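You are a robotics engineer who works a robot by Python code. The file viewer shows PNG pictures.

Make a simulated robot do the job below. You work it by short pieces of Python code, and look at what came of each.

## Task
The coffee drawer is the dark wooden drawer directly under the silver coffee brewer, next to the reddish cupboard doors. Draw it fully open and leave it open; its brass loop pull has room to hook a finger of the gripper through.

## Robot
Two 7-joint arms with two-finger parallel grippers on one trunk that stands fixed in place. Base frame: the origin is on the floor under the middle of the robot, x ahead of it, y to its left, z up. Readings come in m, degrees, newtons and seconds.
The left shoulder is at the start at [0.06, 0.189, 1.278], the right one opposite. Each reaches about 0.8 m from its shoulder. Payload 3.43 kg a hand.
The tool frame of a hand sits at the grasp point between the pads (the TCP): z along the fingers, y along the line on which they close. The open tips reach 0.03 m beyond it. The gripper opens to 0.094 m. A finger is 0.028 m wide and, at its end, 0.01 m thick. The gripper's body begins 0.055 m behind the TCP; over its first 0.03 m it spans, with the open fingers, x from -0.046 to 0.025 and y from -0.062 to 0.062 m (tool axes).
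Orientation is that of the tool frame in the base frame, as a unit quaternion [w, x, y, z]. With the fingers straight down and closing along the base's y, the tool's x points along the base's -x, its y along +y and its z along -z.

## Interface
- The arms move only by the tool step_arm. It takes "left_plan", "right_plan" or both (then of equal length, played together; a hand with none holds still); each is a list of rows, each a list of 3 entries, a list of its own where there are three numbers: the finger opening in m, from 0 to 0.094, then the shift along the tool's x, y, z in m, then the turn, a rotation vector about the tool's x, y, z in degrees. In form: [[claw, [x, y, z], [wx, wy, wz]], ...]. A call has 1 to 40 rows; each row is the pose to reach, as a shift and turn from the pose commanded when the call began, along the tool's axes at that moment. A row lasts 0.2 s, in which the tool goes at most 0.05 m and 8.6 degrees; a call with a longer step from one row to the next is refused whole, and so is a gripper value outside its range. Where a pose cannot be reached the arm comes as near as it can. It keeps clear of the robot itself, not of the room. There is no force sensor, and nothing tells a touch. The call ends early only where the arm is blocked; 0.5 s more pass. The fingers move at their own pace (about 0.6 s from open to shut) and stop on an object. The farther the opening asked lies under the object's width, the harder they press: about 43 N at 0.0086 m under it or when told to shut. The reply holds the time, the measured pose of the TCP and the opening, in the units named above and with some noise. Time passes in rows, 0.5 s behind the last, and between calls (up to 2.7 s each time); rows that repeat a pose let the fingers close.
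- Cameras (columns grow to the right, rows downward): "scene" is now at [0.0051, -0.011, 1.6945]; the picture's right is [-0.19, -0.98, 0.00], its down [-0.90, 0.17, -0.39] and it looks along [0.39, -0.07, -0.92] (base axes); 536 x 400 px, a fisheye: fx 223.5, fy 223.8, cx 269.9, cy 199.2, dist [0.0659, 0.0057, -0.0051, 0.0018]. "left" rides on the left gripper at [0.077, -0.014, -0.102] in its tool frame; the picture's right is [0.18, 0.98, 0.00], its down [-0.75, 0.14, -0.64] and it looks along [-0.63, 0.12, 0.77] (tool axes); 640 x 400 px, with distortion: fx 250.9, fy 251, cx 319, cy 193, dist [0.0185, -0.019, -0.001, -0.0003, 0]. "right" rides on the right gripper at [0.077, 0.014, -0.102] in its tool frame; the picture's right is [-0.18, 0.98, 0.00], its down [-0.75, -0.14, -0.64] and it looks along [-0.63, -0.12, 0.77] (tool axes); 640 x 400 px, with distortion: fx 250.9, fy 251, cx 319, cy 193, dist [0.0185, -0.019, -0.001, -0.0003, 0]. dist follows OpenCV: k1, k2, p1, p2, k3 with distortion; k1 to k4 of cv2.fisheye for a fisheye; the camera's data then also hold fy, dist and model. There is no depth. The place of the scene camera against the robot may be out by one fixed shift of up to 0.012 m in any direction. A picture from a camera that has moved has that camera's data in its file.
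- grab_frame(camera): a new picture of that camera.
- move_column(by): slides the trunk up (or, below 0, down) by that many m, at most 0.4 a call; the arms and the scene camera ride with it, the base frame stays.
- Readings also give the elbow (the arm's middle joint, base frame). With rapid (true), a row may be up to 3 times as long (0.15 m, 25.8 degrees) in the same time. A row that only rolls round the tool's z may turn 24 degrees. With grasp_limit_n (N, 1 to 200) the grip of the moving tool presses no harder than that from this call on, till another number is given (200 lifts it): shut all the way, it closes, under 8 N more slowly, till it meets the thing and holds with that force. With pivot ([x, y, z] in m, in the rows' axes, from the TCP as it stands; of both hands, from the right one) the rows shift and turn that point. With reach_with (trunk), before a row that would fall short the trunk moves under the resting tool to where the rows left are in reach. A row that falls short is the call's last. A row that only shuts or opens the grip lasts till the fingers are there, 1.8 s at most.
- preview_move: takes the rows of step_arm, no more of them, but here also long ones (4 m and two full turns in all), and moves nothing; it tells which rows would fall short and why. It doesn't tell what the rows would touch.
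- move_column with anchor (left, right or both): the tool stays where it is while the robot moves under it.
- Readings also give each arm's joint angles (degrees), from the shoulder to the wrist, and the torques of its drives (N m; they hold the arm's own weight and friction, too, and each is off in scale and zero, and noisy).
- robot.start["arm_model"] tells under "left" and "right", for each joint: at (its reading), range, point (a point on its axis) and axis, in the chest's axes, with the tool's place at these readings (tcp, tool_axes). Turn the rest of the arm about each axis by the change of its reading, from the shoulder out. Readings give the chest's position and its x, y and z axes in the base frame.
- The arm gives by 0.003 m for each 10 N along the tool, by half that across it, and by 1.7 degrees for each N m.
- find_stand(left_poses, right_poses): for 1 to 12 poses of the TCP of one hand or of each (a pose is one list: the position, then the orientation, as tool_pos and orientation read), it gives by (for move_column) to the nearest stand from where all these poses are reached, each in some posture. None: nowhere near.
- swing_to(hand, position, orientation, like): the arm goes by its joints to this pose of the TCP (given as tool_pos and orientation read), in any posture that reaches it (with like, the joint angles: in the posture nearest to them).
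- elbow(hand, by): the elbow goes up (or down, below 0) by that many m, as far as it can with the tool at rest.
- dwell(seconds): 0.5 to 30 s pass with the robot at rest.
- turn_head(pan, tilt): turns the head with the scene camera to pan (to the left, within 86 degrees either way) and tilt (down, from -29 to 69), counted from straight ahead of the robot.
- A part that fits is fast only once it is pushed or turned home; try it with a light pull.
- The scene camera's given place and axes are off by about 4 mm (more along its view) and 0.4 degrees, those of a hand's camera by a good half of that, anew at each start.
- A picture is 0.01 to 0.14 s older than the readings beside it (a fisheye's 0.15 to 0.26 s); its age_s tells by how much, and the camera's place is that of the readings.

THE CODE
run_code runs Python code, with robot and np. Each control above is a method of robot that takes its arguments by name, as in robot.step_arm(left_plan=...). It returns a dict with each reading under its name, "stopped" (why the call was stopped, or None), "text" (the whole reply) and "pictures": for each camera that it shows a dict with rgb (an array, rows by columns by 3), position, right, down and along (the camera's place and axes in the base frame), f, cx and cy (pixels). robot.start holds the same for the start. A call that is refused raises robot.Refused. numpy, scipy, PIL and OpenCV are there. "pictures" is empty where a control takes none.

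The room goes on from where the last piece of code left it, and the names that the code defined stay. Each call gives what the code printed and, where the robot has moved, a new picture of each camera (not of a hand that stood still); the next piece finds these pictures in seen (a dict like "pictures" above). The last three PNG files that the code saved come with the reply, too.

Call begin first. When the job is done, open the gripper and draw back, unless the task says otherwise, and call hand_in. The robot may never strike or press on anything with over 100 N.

Request:
begin()

```text
The code runs in /workdir/runs/start0.
t: 0.0
left_tool_pos: [0.3975, 0.2899, 1.1427]
left_orientation: [-0.001, 0.0, 1.0, 0.0]
left_grip_width: 0.0938
left_joint angles: [16.8, 17.6, 14.3, 111.3, 0.0, 36.7, -16.8]
left_joint torques: [0.39, -8.69, -6.89, -4.06, 0.17, 0.04, -0.03]
left_elbow: [0.2154, 0.2353, 1.5479]
right_tool_pos: [0.402, -0.0985, 1.0918]
right_orientation: [-0.001, 0.0, 1.0, 0.0]
right_grip_width: 0.0939
right_joint angles: [-14.8, 13.5, 35.9, 99.0, 0.0, 31.6, 14.8]
right_joint torques: [0.06, -11.13, -9.09, -3.48, -0.03, 0.03, 0.07]
right_elbow: [0.2356, -0.1425, 1.5088]
trunk travel left (down, up): [-0.85, 0.14]
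chest position: [0.0026, 0.0009, 1.2775]
chest axes: [[1.0, 0.0004, -0.0014], [-0.0004, 1.0, -0.0005], [0.0014, 0.0005, 1.0]]
head pan, tilt: [-10.8, 66.7]
at 0 s; pictures: scene, right, left
```

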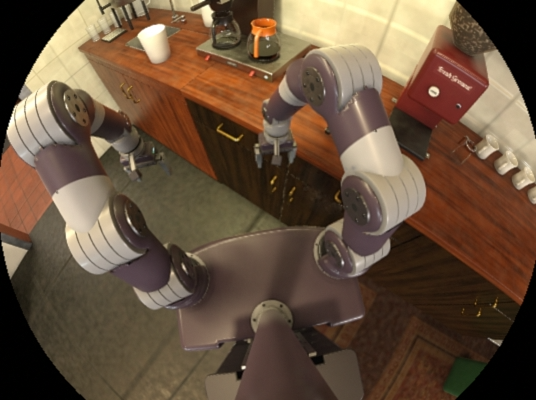

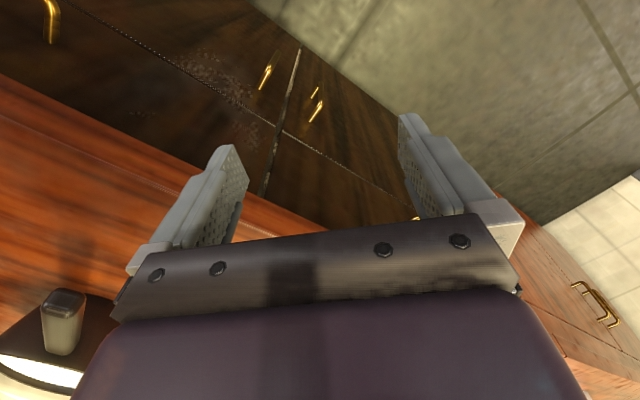

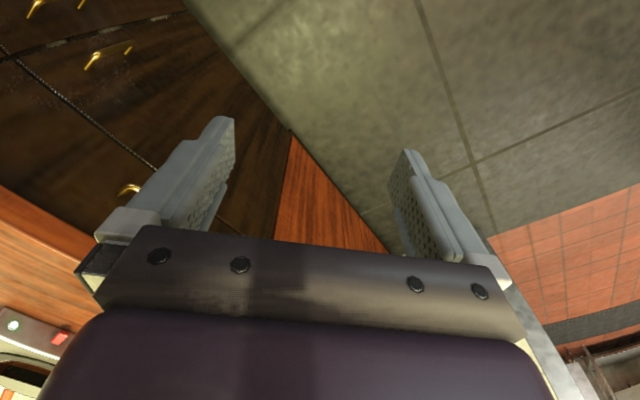

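```python
import cv2, json
from PIL import Image
s=robot.start
print(s.keys())
for k,v in s['pictures'].items():
    print(k,{a:b for a,b in v.items() if a!='rgb'})
print(s['arm_model'])
im=s['pictures']['scene']['rgb']
Image.fromarray(im).resize((1608,1200),Image.LANCZOS).save('a.png')
```

```text
dict_keys(['stopped', 'text', 't', 'left_tool_pos', 'left_orientation', 'left_grip_width', 'left_joint angles', 'left_joint torques', 'left_elbow', 'right_tool_pos', 'right_orientation', 'right_grip_width', 'right_joint angles', 'right_joint torques', 'right_elbow', 'trunk travel left (down, up)', 'chest position', 'chest axes', 'head pan, tilt', 'pictures', 'arm_model'])
scene {'position': array([ 0.0051, -0.011 ,  1.6945]), 'right': array([-1.865e-01, -9.825e-01,  8.000e-04]), 'down': array([-0.9031,  0.1711, -0.3939]), 'along': array([ 0.3868, -0.0742, -0.9192]), 'f': 223.5, 'cx': 269.9, 'cy': 199.2, 'fy': 223.8, 'dist': array([ 0.0659,  0.0057, -0.0051,  0.0018]), 'model': 'fisheye', 'age_s': 0.155}
right {'position': array([ 0.3255, -0.0842,  1.1926]), 'right': array([ 0.1842,  0.9829, -0.0014]), 'down': array([ 0.7549, -0.1406,  0.6406]), 'along': array([ 0.6294, -0.1191, -0.7679]), 'f': 250.9, 'cx': 319.0, 'cy': 193.0, 'fy': 251.0, 'dist': array([ 0.0185, -0.019 , -0.001 , -0.0003,  0.    ]), 'model': 'radial', 'age_s': 0.025}
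left {'position': array([0.3206, 0.276 , 1.2462]), 'right': array([-1.845e-01,  9.829e-01,  6.000e-04]), 'down': array([0.7533, 0.1409, 0.6423]), 'along': array([ 0.6312,  0.119 , -0.7664]), 'f': 250.9, 'cx': 319.0, 'cy': 193.0, 'fy': 251.0, 'dist': array([ 0.0185, -0.019 , -0.001 , -0.0003,  0.    ]), 'model': 'radial', 'age_s': 0.041}
{'left': {'at': [16.78, 17.58, 14.34, 111.33, 0.0, 36.73, -16.76], 'range': [[-129.0, 129.0], [-18.0, 155.0], [-26.0, 95.0], [2.0, 147.0], [-164.0, 164.0], [-115.0, 55.0], [-172.0, 172.0]], 'point': [[0.0583, 0.1882, -0.0994], [0.0581, 0.1881, 0.0006], [0.1038, 0.2019, 0.152], [0.2122, 0.2346, 0.2686], [0.2885, 0.2576, 0.2201], [0.3941, 0.2894, 0.0729], [0.3942, 0.2895, 0.0029]], 'axis': [[-0.0014, -0.0005, 1.0], [-0.2887, 0.9574, 0.0001], [-0.2887, 0.9574, 0.0001], [-0.2887, 0.9574, 0.0001], [-0.574, -0.1731, 0.8004], [-0.2887, 0.9574, 0.0001], [-0.0017, -0.0006, 1.0]], 'slides': [False, False, False, False, False, False, False], 'tcp': [0.3944, 0.2895, -0.1321], 'tool_axes': [[-1.0, -0.0004, -0.0017], [-0.0004, 1.0, 0.0006], [0.0017, 0.0006, -1.0]]}, 'right': {'at': [-14.78, 13.53, 35.88, 98.97, -0.02, 31.6, 14.78], 'range': [[-129.0, 129.0], [-18.0, 155.0], [-26.0, 95.0], [2.0, 147.0], [-164.0, 164.0], [-115.0, 55.0], [-172.0, 172.0]], 'point': [[0.0583, -0.1895, -0.0996], [0.0581, -0.1895, 0.0004], [0.0938, -0.1801, 0.1548], [0.2321, -0.1436, 0.232], [0.3046, -0.1245, 0.1766], [0.3981, -0.0998, 0.0201], [0.3982, -0.0998, -0.0499]], 'axis': [[0.0014, 0.0005, -1.0], [-0.2551, 0.9669, 0.0001], [-0.2551, 0.9669, 0.0001], [-0.2551, 0.9669, 0.0001], [0.5082, 0.1342, -0.8507], [-0.2554, 0.9668, 0.0], [0.0019, 0.0005, -1.0]], 'slides': [False, False, False, False, False, False, False], 'tcp': [0.3985, -0.0997, -0.1849], 'tool_axes': [[-1.0, -0.0004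, -0.0019], [-0.0004, 1.0, 0.0005], [0.0019, 0.0005, -1.0]]}}
at 0 s; pictures: a.png
```

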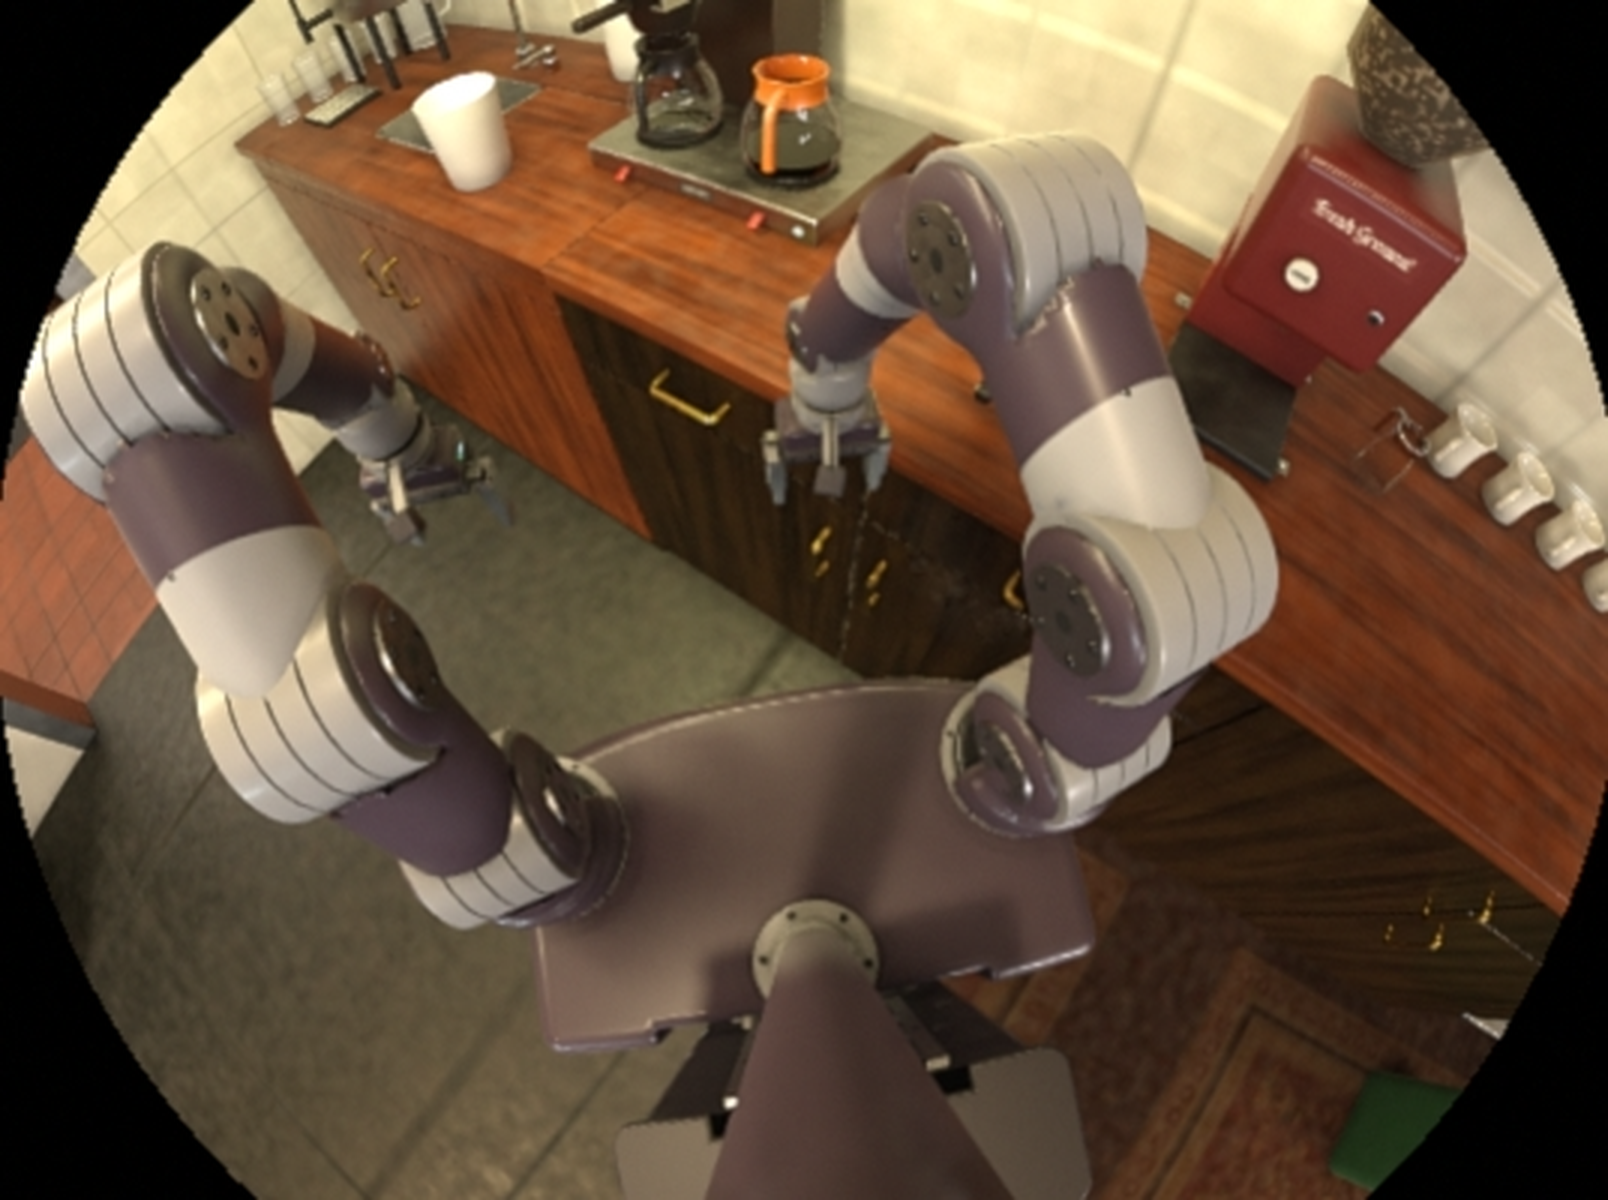

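```python
from scipy.spatial.transform import Rotation as Rot
def ray(c,u,v):
    K=np.array([[c['f'],0,c['cx']],[0,c['fy'],c['cy']],[0,0,1.]])
    p=np.array([[[u,v]]],float)
    if c['model']=='fisheye': q=cv2.fisheye.undistortPoints(p,K,np.array(c['dist'],float))[0,0]
    else: q=cv2.undistortPoints(p,K,np.array(c['dist'],float))[0,0]
    d=q[0]*np.array(c['right'])+q[1]*np.array(c['down'])+np.array(c['along'])
    return np.array(c['position']),d/np.linalg.norm(d)
def proj(c,P):
    P=np.atleast_2d(P)-np.array(c['position'])
    X=np.stack([P@c['right'],P@c['down'],P@c['along']],1)
    K=np.array([[c['f'],0,c['cx']],[0,c['fy'],c['cy']],[0,0,1.]])
    if c['model']=='fisheye': q,_=cv2.fisheye.projectPoints(X[None],np.zeros(3),np.zeros(3),K,np.array(c['dist'],float))
    else: q,_=cv2.projectPoints(X,np.zeros(3),np.zeros(3),K,np.array(c['dist'],float))
    return q.reshape(-1,2)
def onz(c,u,v,z):
    o,d=ray(c,u,v); return o+d*(z-o[2])/d[2]
def tri(rays):
    A=np.zeros((3,3));b=np.zeros(3)
    for o,d in rays:
        M=np.eye(3)-np.outer(d,d);A+=M;b+=M@o
    p=np.linalg.solve(A,b)
    return p,[float(np.linalg.norm(np.cross(p-o,d))) for o,d in rays]
np.set_printoptions(precision=4,suppress=True)
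S0=s['pictures']['scene'];L0=s['pictures']['left'];R0=s['pictures']['right']
for (u,v) in [(240,150),(555,275),(780,385),(1215,655),(1565,905)]:
    print(onz(S0,u/3,v/3,0.9))
print('floor')
for (u,v) in [(650,540),(840,660),(450,400)]:
    print(onz(S0,u/3,v/3,0.0),onz(S0,u/3,v/3,0.1))
print('pull')
for z in (0.75,0.8,0.85):
  print([onz(S0,u/3,v/3,z) for u,v in [(655,390),(712,422)]])
print(tri([ray(S0,727/3,405/3),ray(L0,137,188)]))
print(tri([ray(S0,650/3,540/3),ray(L0,290,130)]))
print(tri([ray(S0,826/3,532/3),ray(R0,320,103)]))
print(tri([ray(S0,882/3,565/3),ray(R0,269,68),]))
```

```text
[2.2503 1.4602 0.9   ]
[1.0678 0.2686 0.9   ]
[ 0.6975 -0.0965  0.9   ]
[ 0.1511 -0.6077  0.9   ]
[-0.431  -1.1926  0.9   ]
floor
[0.9832 0.2742 0.    ] [0.9254 0.2574 0.1   ]
[ 0.5266 -0.1932  0.    ] [ 0.4958 -0.1824  0.1   ]
[ 1.7058  0.9661 -0.    ] [1.6055 0.9084 0.1   ]
pull
[array([0.8661, 0.1163, 0.75  ]), array([0.7672, 0.0199, 0.75  ])]
[array([0.8205, 0.1095, 0.8   ]), array([0.7269, 0.0183, 0.8   ])]
[array([0.7749, 0.1028, 0.85  ]), array([0.6866, 0.0166, 0.85  ])]
(array([ 0.6904, -0.0119,  0.8709]), [0.006331552227354472, 0.006331552227354283])
(array([0.8446, 0.2397, 0.2205]), [0.010364352575818418, 0.010364352575818395])
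(array([ 0.4232, -0.1074,  0.9164]), [0.0055884942325917725, 0.005588494232591755])
(array([ 0.4021, -0.1814,  0.8198]), [0.012942461185420407, 0.012942461185420483])
at 0 s; pictures: none, as the robot has not moved
```

```python
state=dict(s)
def upd(r):
    global state
    for k,v in r.items():
        if k!='pictures': state[k]=v
    return r
def Rq(q): return Rot.from_quat([q[1],q[2],q[3],q[0]])
def qR(R):
    q=R.as_quat(); return [float(q[3]),float(q[0]),float(q[1]),float(q[2])]
cmd={h:[np.array(s[h+'_tool_pos']),Rq(s[h+'_orientation']),0.094] for h in ('left','right')}
def rows_to(h,P,R,g=None,step=0.025,dang=6,hold=0):
    p0,R0_,g0=cmd[h]
    if g is None:g=g0
    d=R0_.inv().apply(np.array(P)-p0); w=np.degrees((R0_.inv()*R).as_rotvec())
    N=int(max(1,np.ceil(np.linalg.norm(d)/step),np.ceil(np.linalg.norm(w)/dang)))
    rows=[[float(g),(d*i/N).tolist(),(w*i/N).tolist()] for i in range(1,N+1)]
    return rows+[rows[-1]]*hold
def show(r,h):
    print('t',r['t'],'stopped',r['stopped'],'pos',np.array(r[h+'_tool_pos']),'q',r[h+'_orientation'],'grip',r[h+'_grip_width'])
    print('  joints',r[h+'_joint angles'],'tq',r[h+'_joint torques'],'chest z',r['chest position'][2])
def go(h,P,R=None,g=None,step=0.025,dang=6,hold=0,**kw):
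    if R is None:R=cmd[h][1]
    rows=rows_to(h,P,R,g,step,dang,hold)
    r=upd(robot.step_arm(**{h+'_plan':rows},**kw))
    show(r,h)
    if r['stopped']:
        print(r['text'])
        cmd[h]=[np.array(r[h+'_tool_pos']),Rq(r[h+'_orientation']),rows[-1][0]]
    else: cmd[h]=[np.array(P,float),R,rows[-1][0]]
    print('  err',np.array(r[h+'_tool_pos'])-P, np.degrees((Rq(r[h+'_orientation'])*R.inv()).as_rotvec()))
    return r
def prev(h,P,R,**k):
    r=robot.preview_move(**{h+'_plan':rows_to(h,P,R,**k)}); print(r['text']); return r
def Rzx(z,x):
    z=np.array(z,float);z/=np.linalg.norm(z);x=np.array(x,float);x-=z*(x@z);x/=np.linalg.norm(x)
    return Rot.from_matrix(np.stack([x,np.cross(z,x),z],1))
n=np.array([-1,1,0])/2**.5;t=np.array([1,1,0])/2**.5;up=np.array([0,0,1.])
a=np.radians(25)
Rv=Rzx(-up*np.cos(a)-n*np.sin(a),n)
Pv=np.array([0.53,0.26,1.03])
prev('left',Pv,Rv)
r=go('left',Pv,Rv)
r=upd(robot.turn_head(pan=5,tilt=48))
```

```text
every row is in reach
t 2.3 stopped None pos [0.5311 0.2603 1.0312] q [0.199, 0.373, 0.902, -0.083] grip 0.0938
  joints [18.0, 37.9, 29.8, 81.0, 50.8, 28.9, -107.6] tq [0.34, -12.41, -8.39, -4.0, 0.5, 0.2, 0.0] chest z 1.277
  err [0.0011 0.0003 0.0012] [0.0096 0.1133 0.0511]
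at 4 s; pictures: scene, left
```

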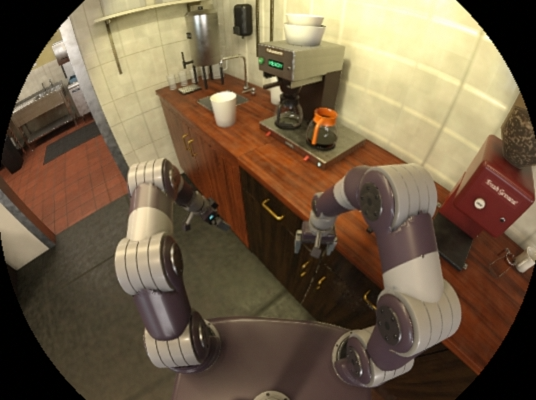

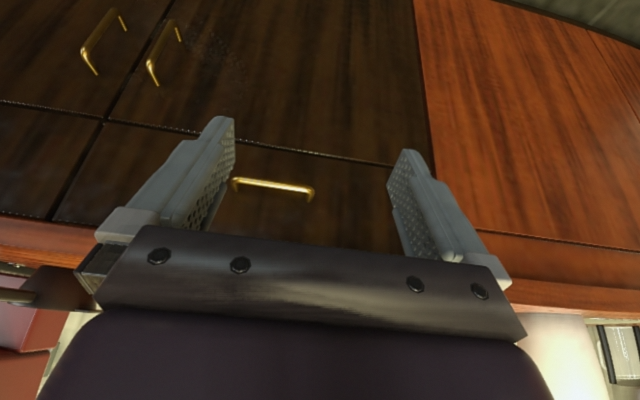

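```python
S1=seen['scene'];L1=seen['left']
def crop(c,u0,v0,u1,v1,k,name,gam=1.0):
    im=c['rgb'][v0:v1,u0:u1]
    im=(255*(im/255.)**gam).astype(np.uint8)
    im=cv2.resize(im,None,fx=k,fy=k,interpolation=cv2.INTER_CUBIC)
    st=10 if k>=6 else 20 if k>=3 else 50
    for u in range((u0//st+1)*st,u1,st):
        x=int((u-u0+.5)*k);cv2.line(im,(x,0),(x,8),(0,255,255),1);cv2.putText(im,str(u),(x-12,20),0,0.4,(0,255,255),1)
    for v in range((v0//st+1)*st,v1,st):
        y=int((v-v0+.5)*k);cv2.line(im,(0,y),(8,y),(0,255,255),1);cv2.putText(im,str(v),(10,y+4),0,0.4,(0,255,255),1)
    Image.fromarray(im).save(name)
crop(S1,225,150,345,290,8,'a.png',0.6)
crop(L1,215,140,335,220,10,'b.png',0.7)
crop(L1,0,0,640,400,2,'c.png',0.6)
```

```text
at 4 s; pictures: a.png, b.png, c.png
```

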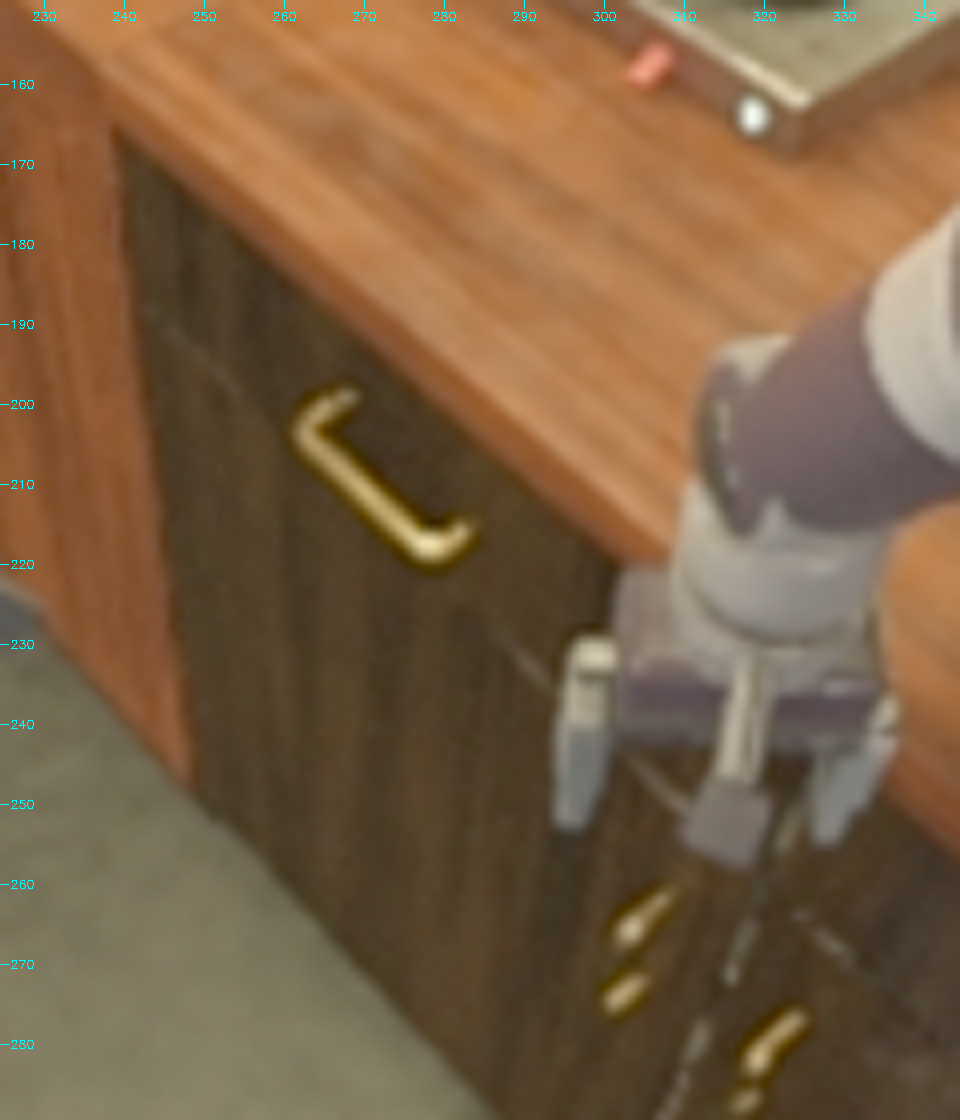

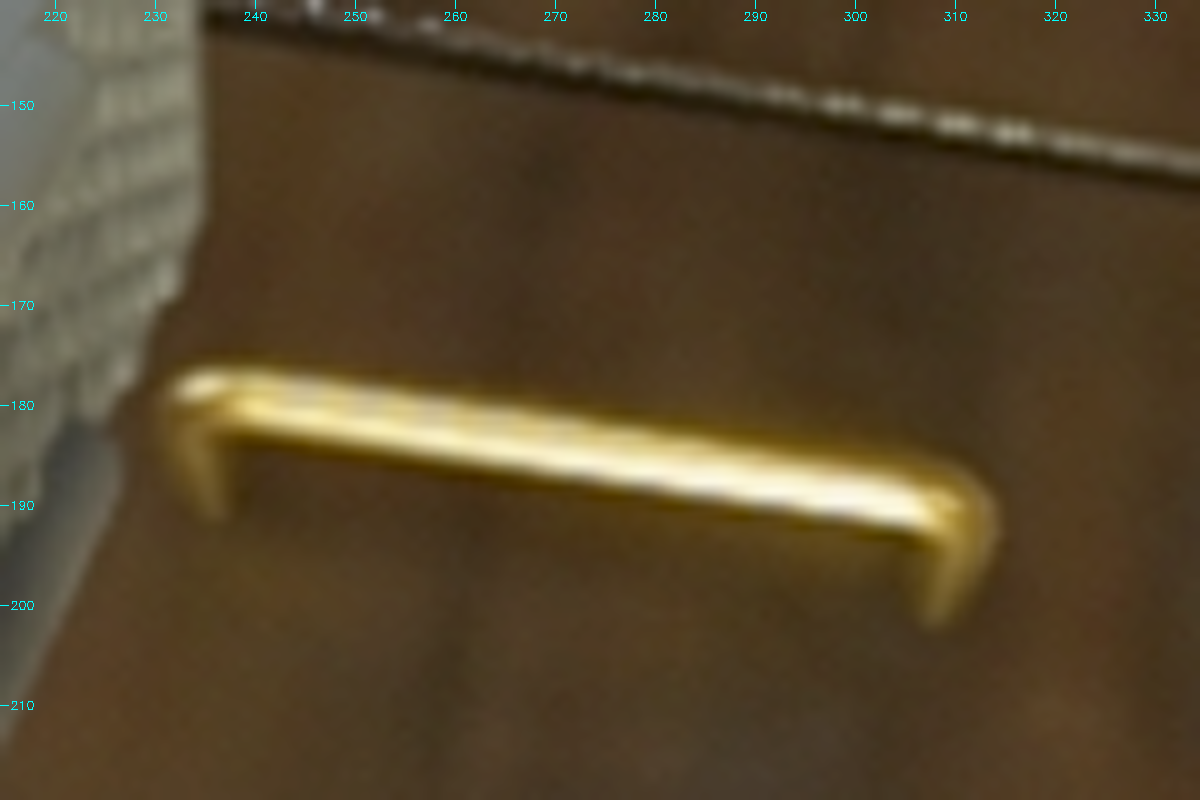

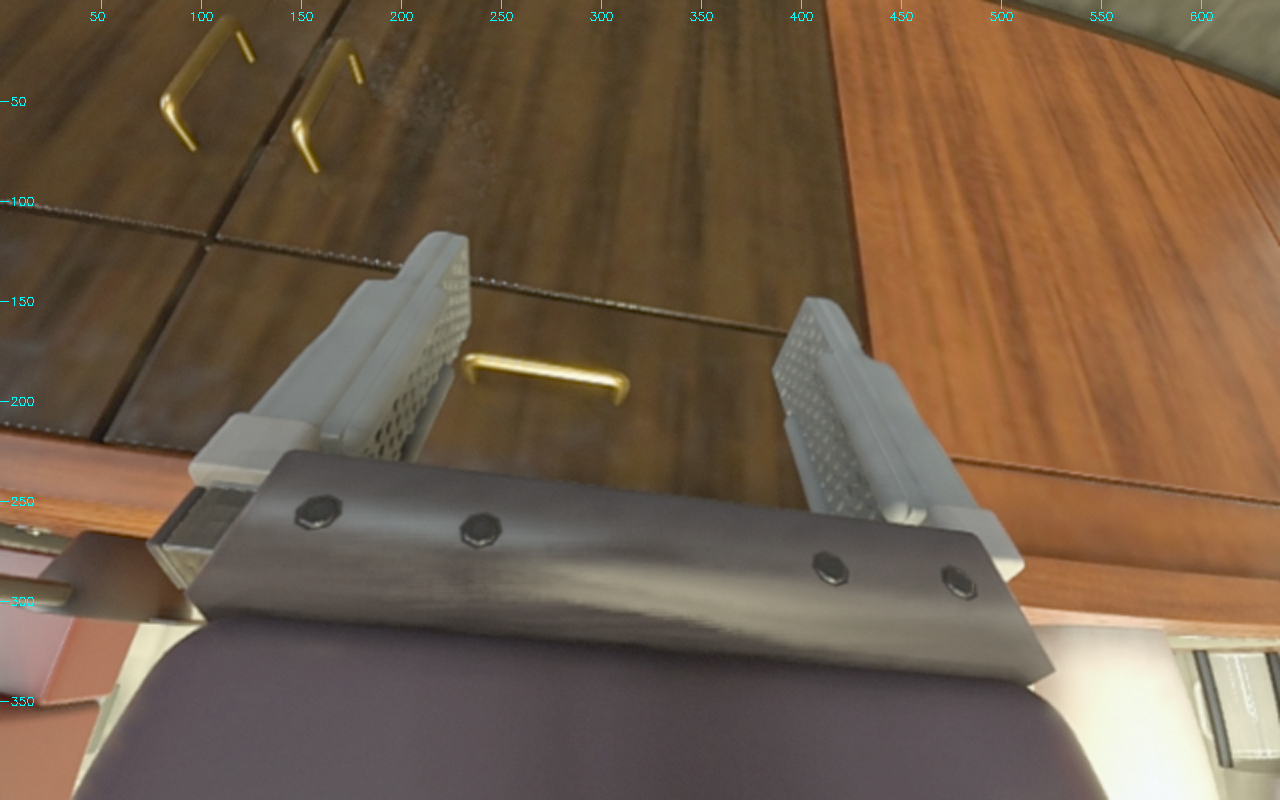

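```python
def nt(p): return np.array([p@n,p@t,p[2]])
for nm,a_,b_ in [('L corner',(262.3,203.3),(311.5,190.5)),('R corner',(277.5,218.3),(233.5,179)),('L foot',(268.5,198.8),(308,201.5)),('R foot',(283,215.5),(236.3,191)),
   ('door top foot',(308,261.5),(157.5,85)),('cross',(321.5,261.5),(104,118))]:
    p,e=tri([ray(S1,*a_),ray(L1,*b_)]);print(nm,p,nt(p),e)
print(tri([ray(L0,290,130),ray(S1,248.5,247.5)]))
```

```text
L corner [0.7163 0.103  0.9178] [-0.4337  0.5793  0.9178] [0.00041840506115429127, 0.0004184050611541431]
R corner [0.6282 0.0253 0.9226] [-0.4263  0.4621  0.9226] [0.002129027308913422, 0.0021290273089132725]
L foot [0.7437 0.0757 0.921 ] [-0.4723  0.5794  0.921 ] [0.0009902040830157346, 0.0009902040830158513]
R foot [0.6489 0.0023 0.9247] [-0.4572  0.4605  0.9247] [0.0016402910940259104, 0.0016402910940259553]
door top foot [ 0.5244 -0.1357  0.7304] [-0.4668  0.2748  0.7304] [0.0003475920501858078, 0.00034759205018565747]
cross [ 0.4856 -0.1845  0.8169] [-0.4739  0.2129  0.8169] [0.0013173411909890818, 0.0013173411909891207]
(array([0.8327, 0.2409, 0.2481]), [0.01192693780338964, 0.011926937803389806])
at 4 s; pictures: none, as the robot has not moved
```

```python
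def P(nn,tt,z): return n*nn+t*tt+up*z
r=go('right',np.array([0.37,-0.15,1.18]))
r=go('left',P(-0.30,0.52,0.98),Rv)
L2=robot.grab_frame(camera='left')['pictures']['left']
r=go('left',P(-0.28,0.40,0.98),Rv)
L3=robot.grab_frame(camera='left')['pictures']['left']
crop(L2,0,0,640,400,2,'a.png',0.7)
crop(L3,0,0,640,400,2,'b.png',0.7)
```

```text
t 4.9 stopped None pos [ 0.3689 -0.1504  1.1807] q [0.0, -0.001, 1.0, 0.001] grip 0.0939
  joints [-7.2, -2.1, 30.5, 108.6, 0.1, 42.9, 7.0] tq [0.12, -7.88, -8.72, -4.29, -0.08, 0.07, 0.12] chest z 1.2768
  err [-0.0011 -0.0004  0.0007] [ 0.1147 -0.1146  0.1145]
t 7.2 stopped None pos [0.5792 0.155  0.9804] q [0.199, 0.373, 0.902, -0.082] grip 0.0938
  joints [3.4, 50.3, 27.0, 70.9, 52.8, 23.2, -96.0] tq [0.44, -14.17, -8.59, -3.96, 0.39, 0.07, -0.04] chest z 1.2775
  err [-0.0006 -0.0006  0.0004] [0.1131 0.0705 0.074 ]
t 8.7 stopped None pos [0.4814 0.0864 0.9804] q [0.199, 0.374, 0.902, -0.082] grip 0.0938
  joints [-6.8, 25.5, 58.6, 74.5, 85.8, 15.0, -121.1] tq [0.79, -10.61, -8.0, -3.08, 0.25, 0.38, 0.01] chest z 1.283
  err [0.0006 0.0015 0.0004] [ 0.1359  0.061  -0.0294]
at 9 s; pictures: scene, right, left, a.png, b.png
```

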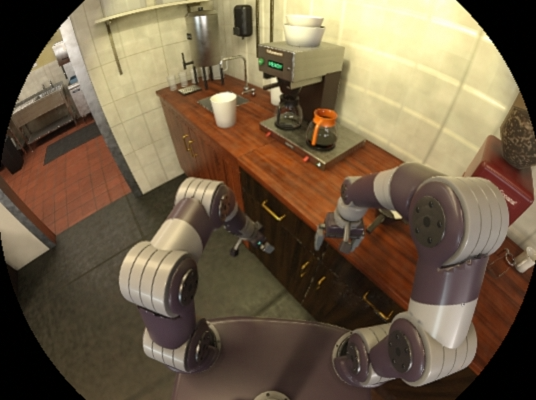

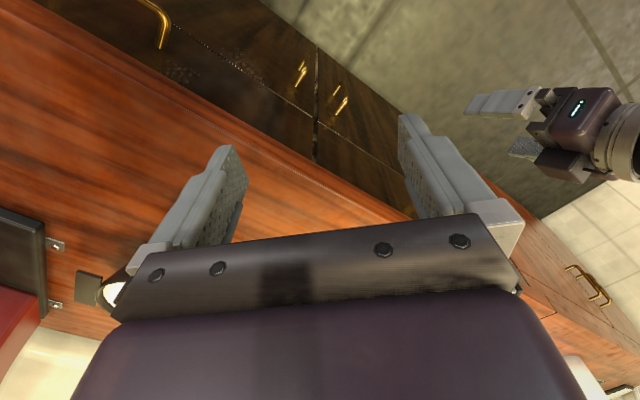

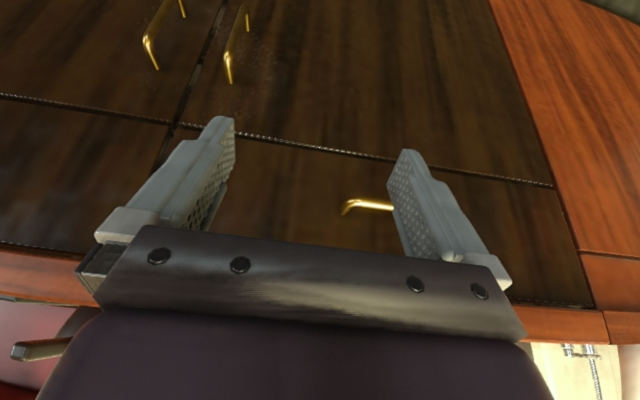

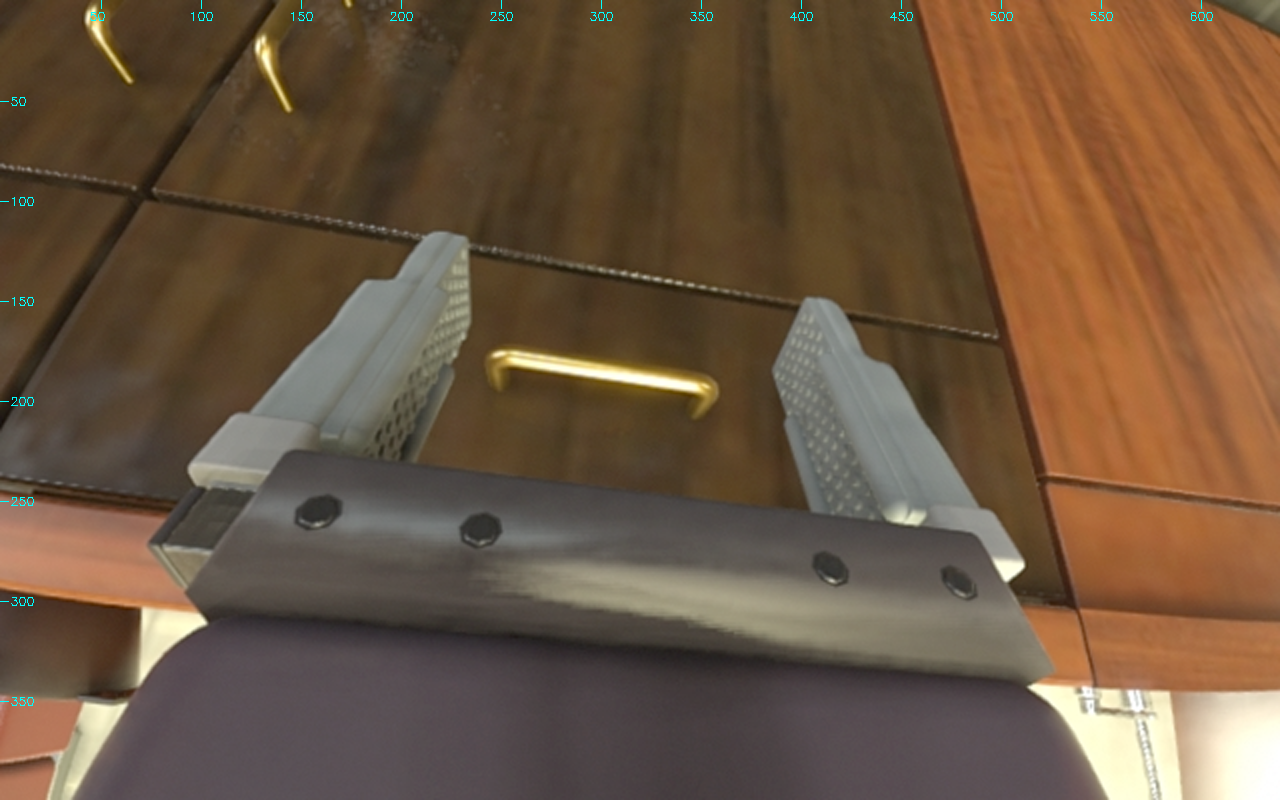

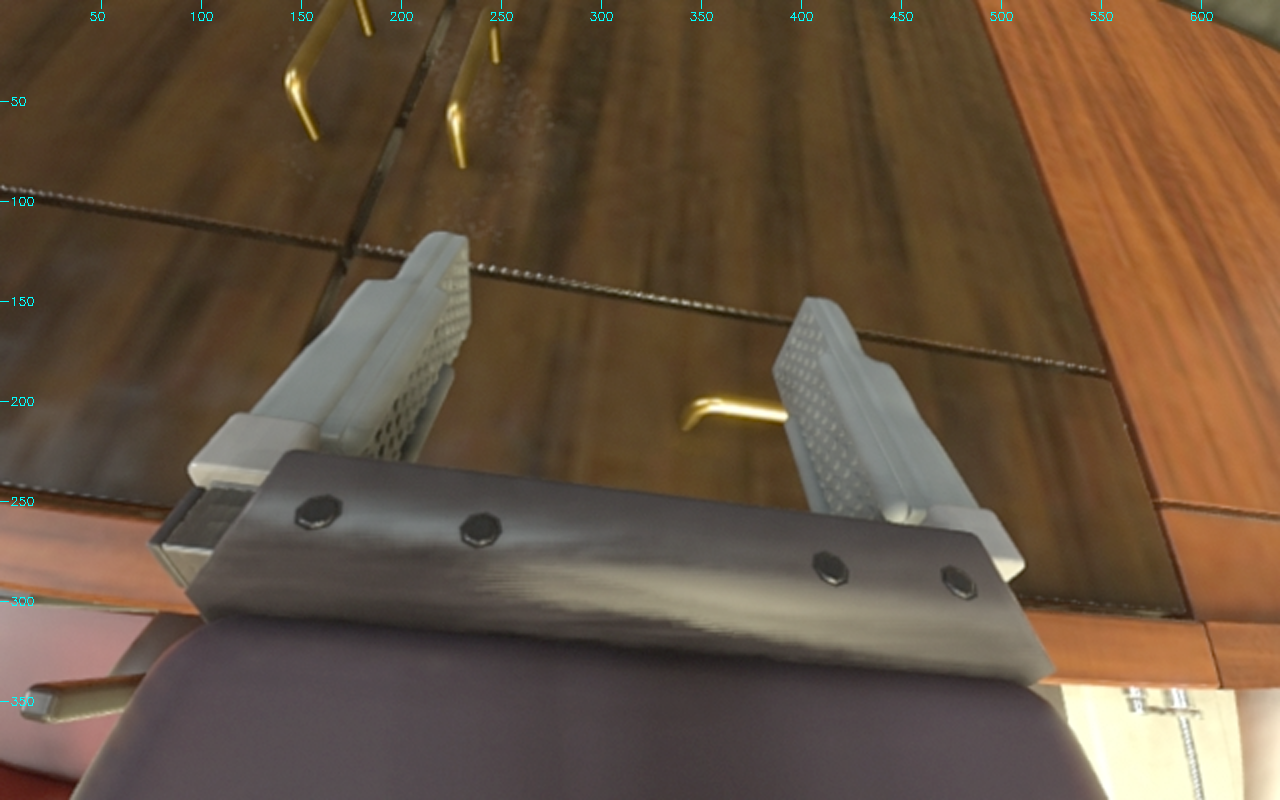

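```python
S2=seen['scene'];R2=seen['right']
def T(nm,*a):
    p,e=tri([ray(c,u,v) for c,u,v in a]);print(nm,p,nt(p),np.array(e));return p
c1=T('cross',(L1,104,118),(L2,72,95),(L3,174.5,123.5),(S1,321.5,261.5))
c1=T('cross',(L1,104,118),(L2,72,95),(L3,174.5,123.5))
c2=T('bottom left corner',(L2,499,169),(L3,553.5,186.5))
T('top left corner',(L2,534,302),(L3,593,308))
T('lip bottom seam',(L2,538,304),(L3,602.5,311))
T('lip top seam',(L2,546,341),(L3,610,342),(S1,236.5,157))
T('red door corner',(L2,520,239),(L3,578,250))
T('R corner',(L1,233.5,179),(L2,246,177),(L3,349,201),(S1,277.5,218.3))
T('R corner',(L1,233.5,179),(L2,246,177),(L3,349,201))
T('L corner',(L1,311.5,190.5),(L2,355.5,193),(S1,262.3,203.3))
T('R foot',(L1,236.3,191),(L2,249.5,194),(L3,343,214))
T('L foot',(L1,308,201.5),(L2,347,208),(S1,268.5,198.8))
T('door foot',(L1,157.5,85),(L2,144.5,55),(L3,230.5,83))
T('door foot2',(L1,97,74),(L2,65,40),(L3,157.5,69))
d=c2-c1;print(np.degrees(np.arctan2(d[1],d[0])))
crop(L2,230,150,380,230,8,'a.png',0.7)
```

```text
cross [ 0.4879 -0.1848  0.8167] [-0.4757  0.2144  0.8167] [0.0014 0.0013 0.0032 0.0033]
cross [ 0.4882 -0.1791  0.8205] [-0.4718  0.2186  0.8205] [0.002  0.0015 0.0016]
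bottom left corner [0.9019 0.2449 0.8286] [-0.4645  0.8109  0.8286] [0.0006 0.0006]
top left corner [0.9213 0.2465 1.0108] [-0.4772  0.8257  1.0108] [0.0002 0.0002]
lip bottom seam [0.877  0.2474 1.0166] [-0.4452  0.7951  1.0166] [0.0007 0.0007]
lip top seam [0.8879 0.2471 1.0528] [-0.4531  0.8026  1.0528] [0.0003 0.001  0.0009]
red door corner [0.9122 0.2487 0.9321] [-0.4692  0.8209  0.9321] [0.0007 0.0007]
R corner [0.6277 0.0237 0.9221] [-0.4271  0.4606  0.9221] [0.0015 0.0007 0.0028 0.0034]
R corner [0.6303 0.0192 0.9191] [-0.4321  0.4593  0.9191] [0.001  0.0004 0.0013]
L corner [0.7166 0.1033 0.9178] [-0.4337  0.5798  0.9178] [0.0008 0.0008 0.0002]
R foot [ 0.6546 -0.0031  0.9237] [-0.4651  0.4607  0.9237] [0.0011 0.0007 0.0011]
L foot [0.7443 0.0762 0.9209] [-0.4724  0.5802  0.9209] [0.0016 0.0013 0.0006]
door foot [ 0.5273 -0.1405  0.7274] [-0.4722  0.2735  0.7274] [0.0018 0.001  0.0011]
door foot2 [ 0.4508 -0.2171  0.7263] [-0.4723  0.1653  0.7263] [0.0011 0.0005 0.0014]
45.70653123144765
at 9 s; pictures: a.png
```

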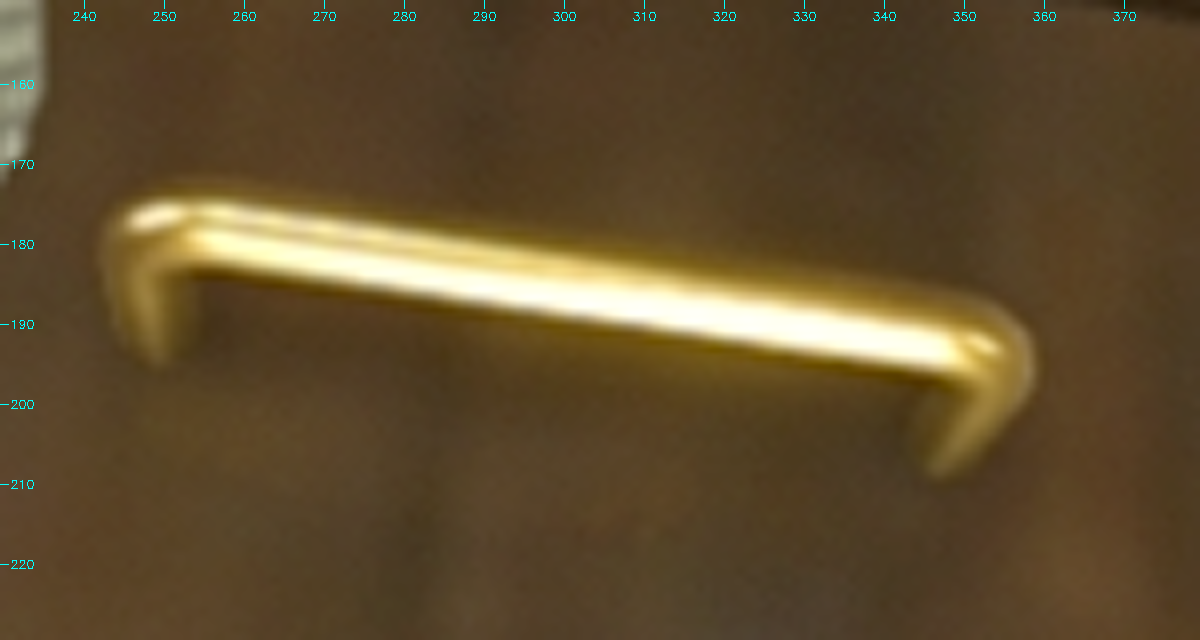

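```python
a=np.radians(35)
zt=-up*np.cos(a)-n*np.sin(a)
Rh=Rzx(zt,-t)
print(Rh.as_matrix())
bar=P(-0.432,0.52,0.92)
def multi(h,poses,g):
    p0,R0_,_=cmd[h]
    return [[g,R0_.inv().apply(p-p0).tolist(),np.degrees((R0_.inv()*R).as_rotvec()).tolist()] for p,R in poses]
way=[(P(-0.28,0.52,1.0),Rv),(P(-0.30,0.52,1.0),Rh),(bar-zt*0.08,Rh),(bar-zt*0.008,Rh)]+[(bar-zt*0.008+n*d,Rh) for d in np.arange(0.05,0.56,0.05)]
r=robot.preview_move(left_plan=multi('left',way,0.03));print(r['text'])
r=go('left',P(-0.28,0.52,1.0),Rv)
r=go('left',P(-0.31,0.52,1.0),Rh,g=0.03)
```

```text
[[-0.7071 -0.5792  0.4056]
 [-0.7071  0.5792 -0.4056]
 [ 0.     -0.5736 -0.8192]]
every row is in reach
t 10.3 stopped None pos [0.5641 0.1699 1.004 ] q [0.198, 0.374, 0.902, -0.082] grip 0.0938
  joints [5.5, 45.3, 28.5, 75.3, 54.3, 23.6, -99.6] tq [0.04, -13.76, -8.29, -4.03, 0.45, 0.05, -0.05] chest z 1.2827
  err [-0.0016  0.0002  0.004 ] [ 0.1788  0.1644 -0.0389]
t 14.1 stopped None pos [0.5861 0.1492 1.0025] q [0.116, -0.365, 0.881, -0.278] grip 0.0301
  joints [5.6, 51.1, 22.2, 78.7, 82.3, 26.6, -36.2] tq [0.8, -13.5, -8.54, -3.7, 0.4, 0.55, 0.01] chest z 1.2813
  err [-0.0008  0.0007  0.0025] [ 0.0159 -0.1018  0.0349]
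at 14 s; pictures: scene, left
```

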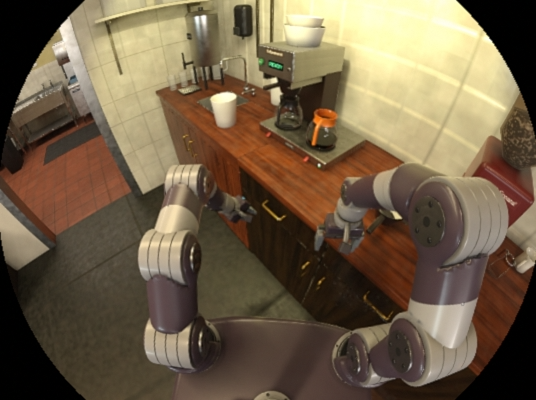

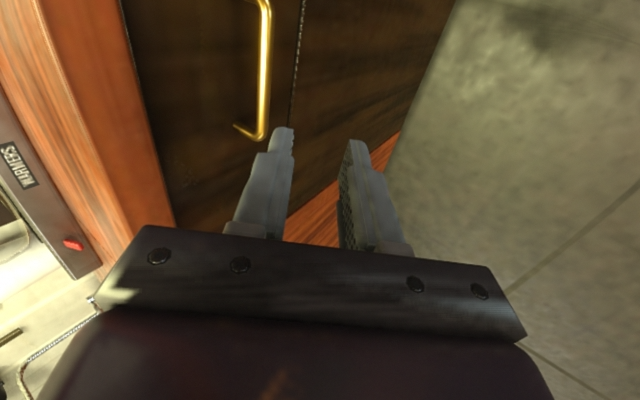

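```python
L4=seen['left']
def sync(h,k=3):
    ps=[]
    for i in range(k):
        r=upd(robot.dwell(seconds=0.5));ps.append(r[h+'_tool_pos'])
    cmd[h][0]=np.mean(ps,0);print('sync',cmd[h][0],nt(cmd[h][0]),np.std(ps,0))
sync('left')
r=go('left',bar-zt*0.065,Rh,step=0.015,hold=1)
L5=robot.grab_frame(camera='left')['pictures']['left']
def over(c,pts,name,box=(180,0,440,260),k=4):
    u0,v0,u1,v1=box
    crop(c,u0,v0,u1,v1,k,name,0.7)
    im=np.array(Image.open(name))
    for q in proj(c,np.array(pts)):
        cv2.circle(im,(int((q[0]-u0+.5)*k),int((q[1]-v0+.5)*k)),3,(0,255,0),-1)
    Image.fromarray(im).save(name)
pts=[P(-0.432,tt,0.92) for tt in np.linspace(0.46,0.58,7)]+[P(-0.472,0.58,0.92),P(-0.472,0.46,0.92)]
over(L4,pts,'a.png');over(L5,pts,'b.png')
```

```text
sync [0.586  0.1493 1.0024] [-0.3088  0.5199  1.0024] [0. 0. 0.]
t 17.3 stopped None pos [0.6482 0.088  0.9739] q [0.116, -0.364, 0.882, -0.278] grip 0.0301
  joints [-2.1, 69.2, 8.9, 64.7, 67.6, 25.0, -13.0] tq [0.71, -16.2, -9.01, -4.37, 0.49, 0.14, -0.02] chest z 1.2813
  err [ 0.0014 -0.0006  0.0007] [ 0.0609 -0.1203 -0.1079]
at 17 s; pictures: scene, left, a.png, b.png
```

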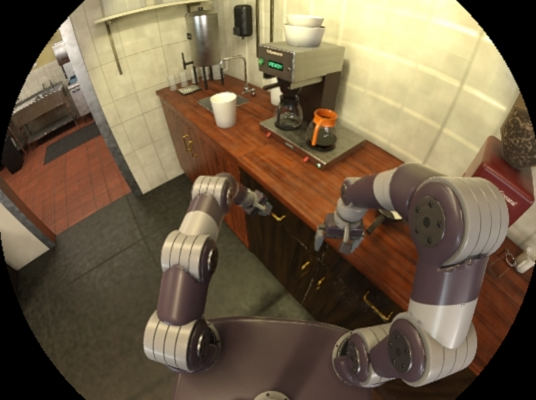

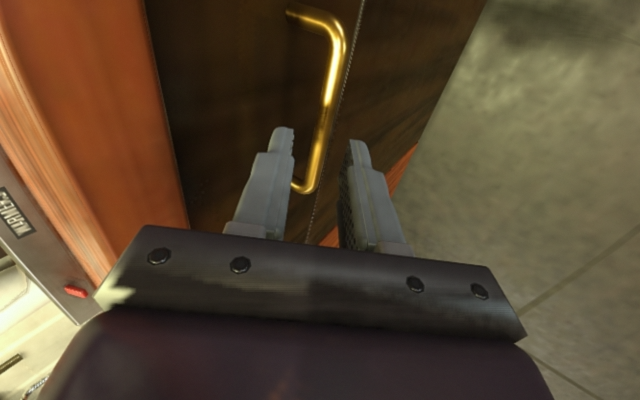

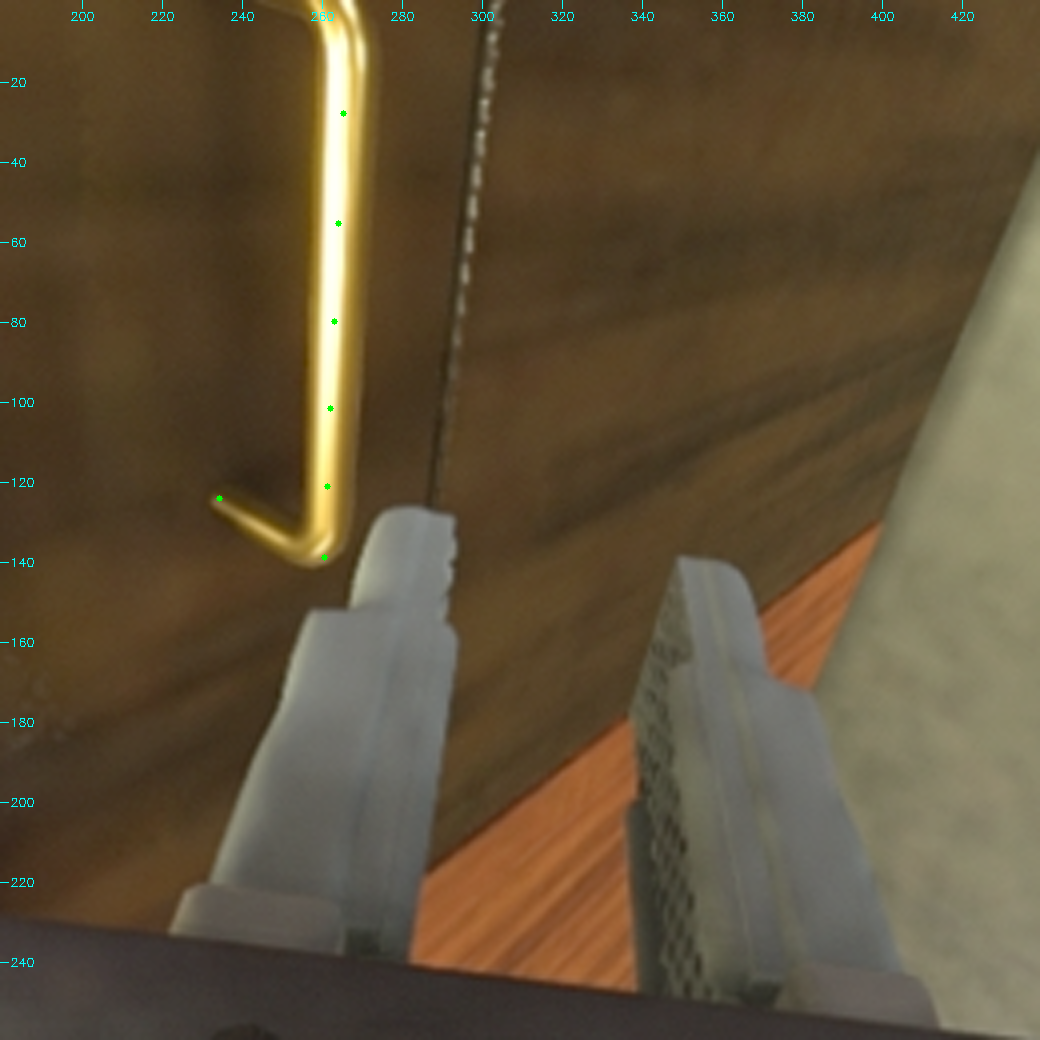

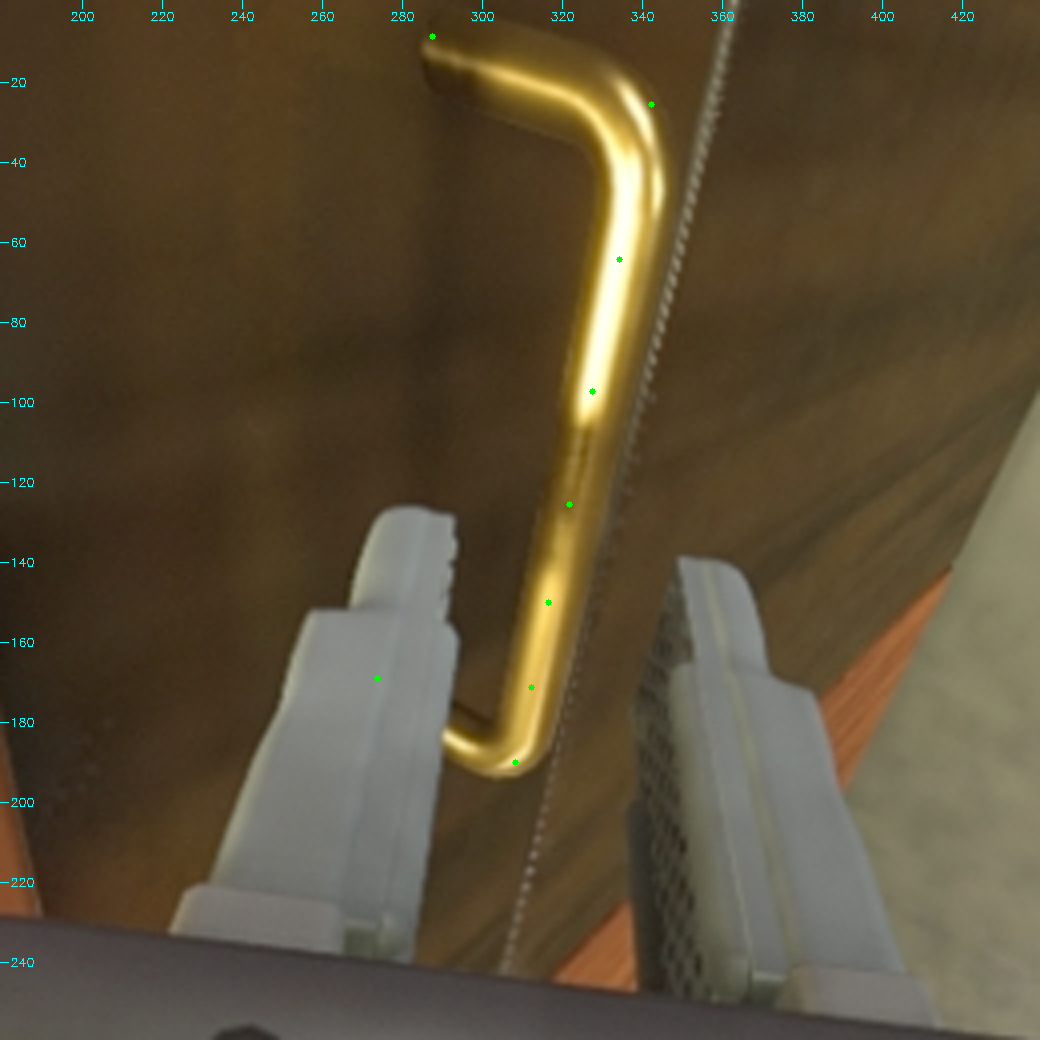

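```python
r=go('left',bar-zt*0.03,Rh,g=0.026,step=0.01,hold=1)
L6=robot.grab_frame(camera='left')['pictures']['left']
r=go('left',bar-zt*0.007,Rh,step=0.006,hold=1)
L7=robot.grab_frame(camera='left')['pictures']['left']
over(L6,pts,'a.png');over(L7,pts,'b.png')
print(nt(np.array(r['left_tool_pos'])))
```

```text
t 18.7 stopped None pos [0.6608 0.0739 0.9447] q [0.113, -0.365, 0.881, -0.278] grip 0.0259
  joints [-3.5, 78.2, 4.9, 57.0, 62.7, 25.3, -6.2] tq [0.17, -15.9, -9.56, -5.03, 0.4, 0.15, 0.02] chest z 1.2813
  err [-0.0002 -0.0005  0.0001] [-0.1096  0.2012 -0.0606]
t 20.1 stopped None pos [0.6714 0.0656 0.9255] q [0.113, -0.365, 0.881, -0.278] grip 0.0259
  joints [-4.4, 85.3, 1.3, 50.7, 57.7, 26.2, 0.1] tq [0.11, -16.36, -9.72, -5.23, 0.5, 0.07, 0.01] chest z 1.2813
  err [ 0.0011  0.0005 -0.0002] [-0.1096  0.2012 -0.0606]
[-0.4284  0.5211  0.9255]
at 20 s; pictures: scene, left, a.png, b.png
```

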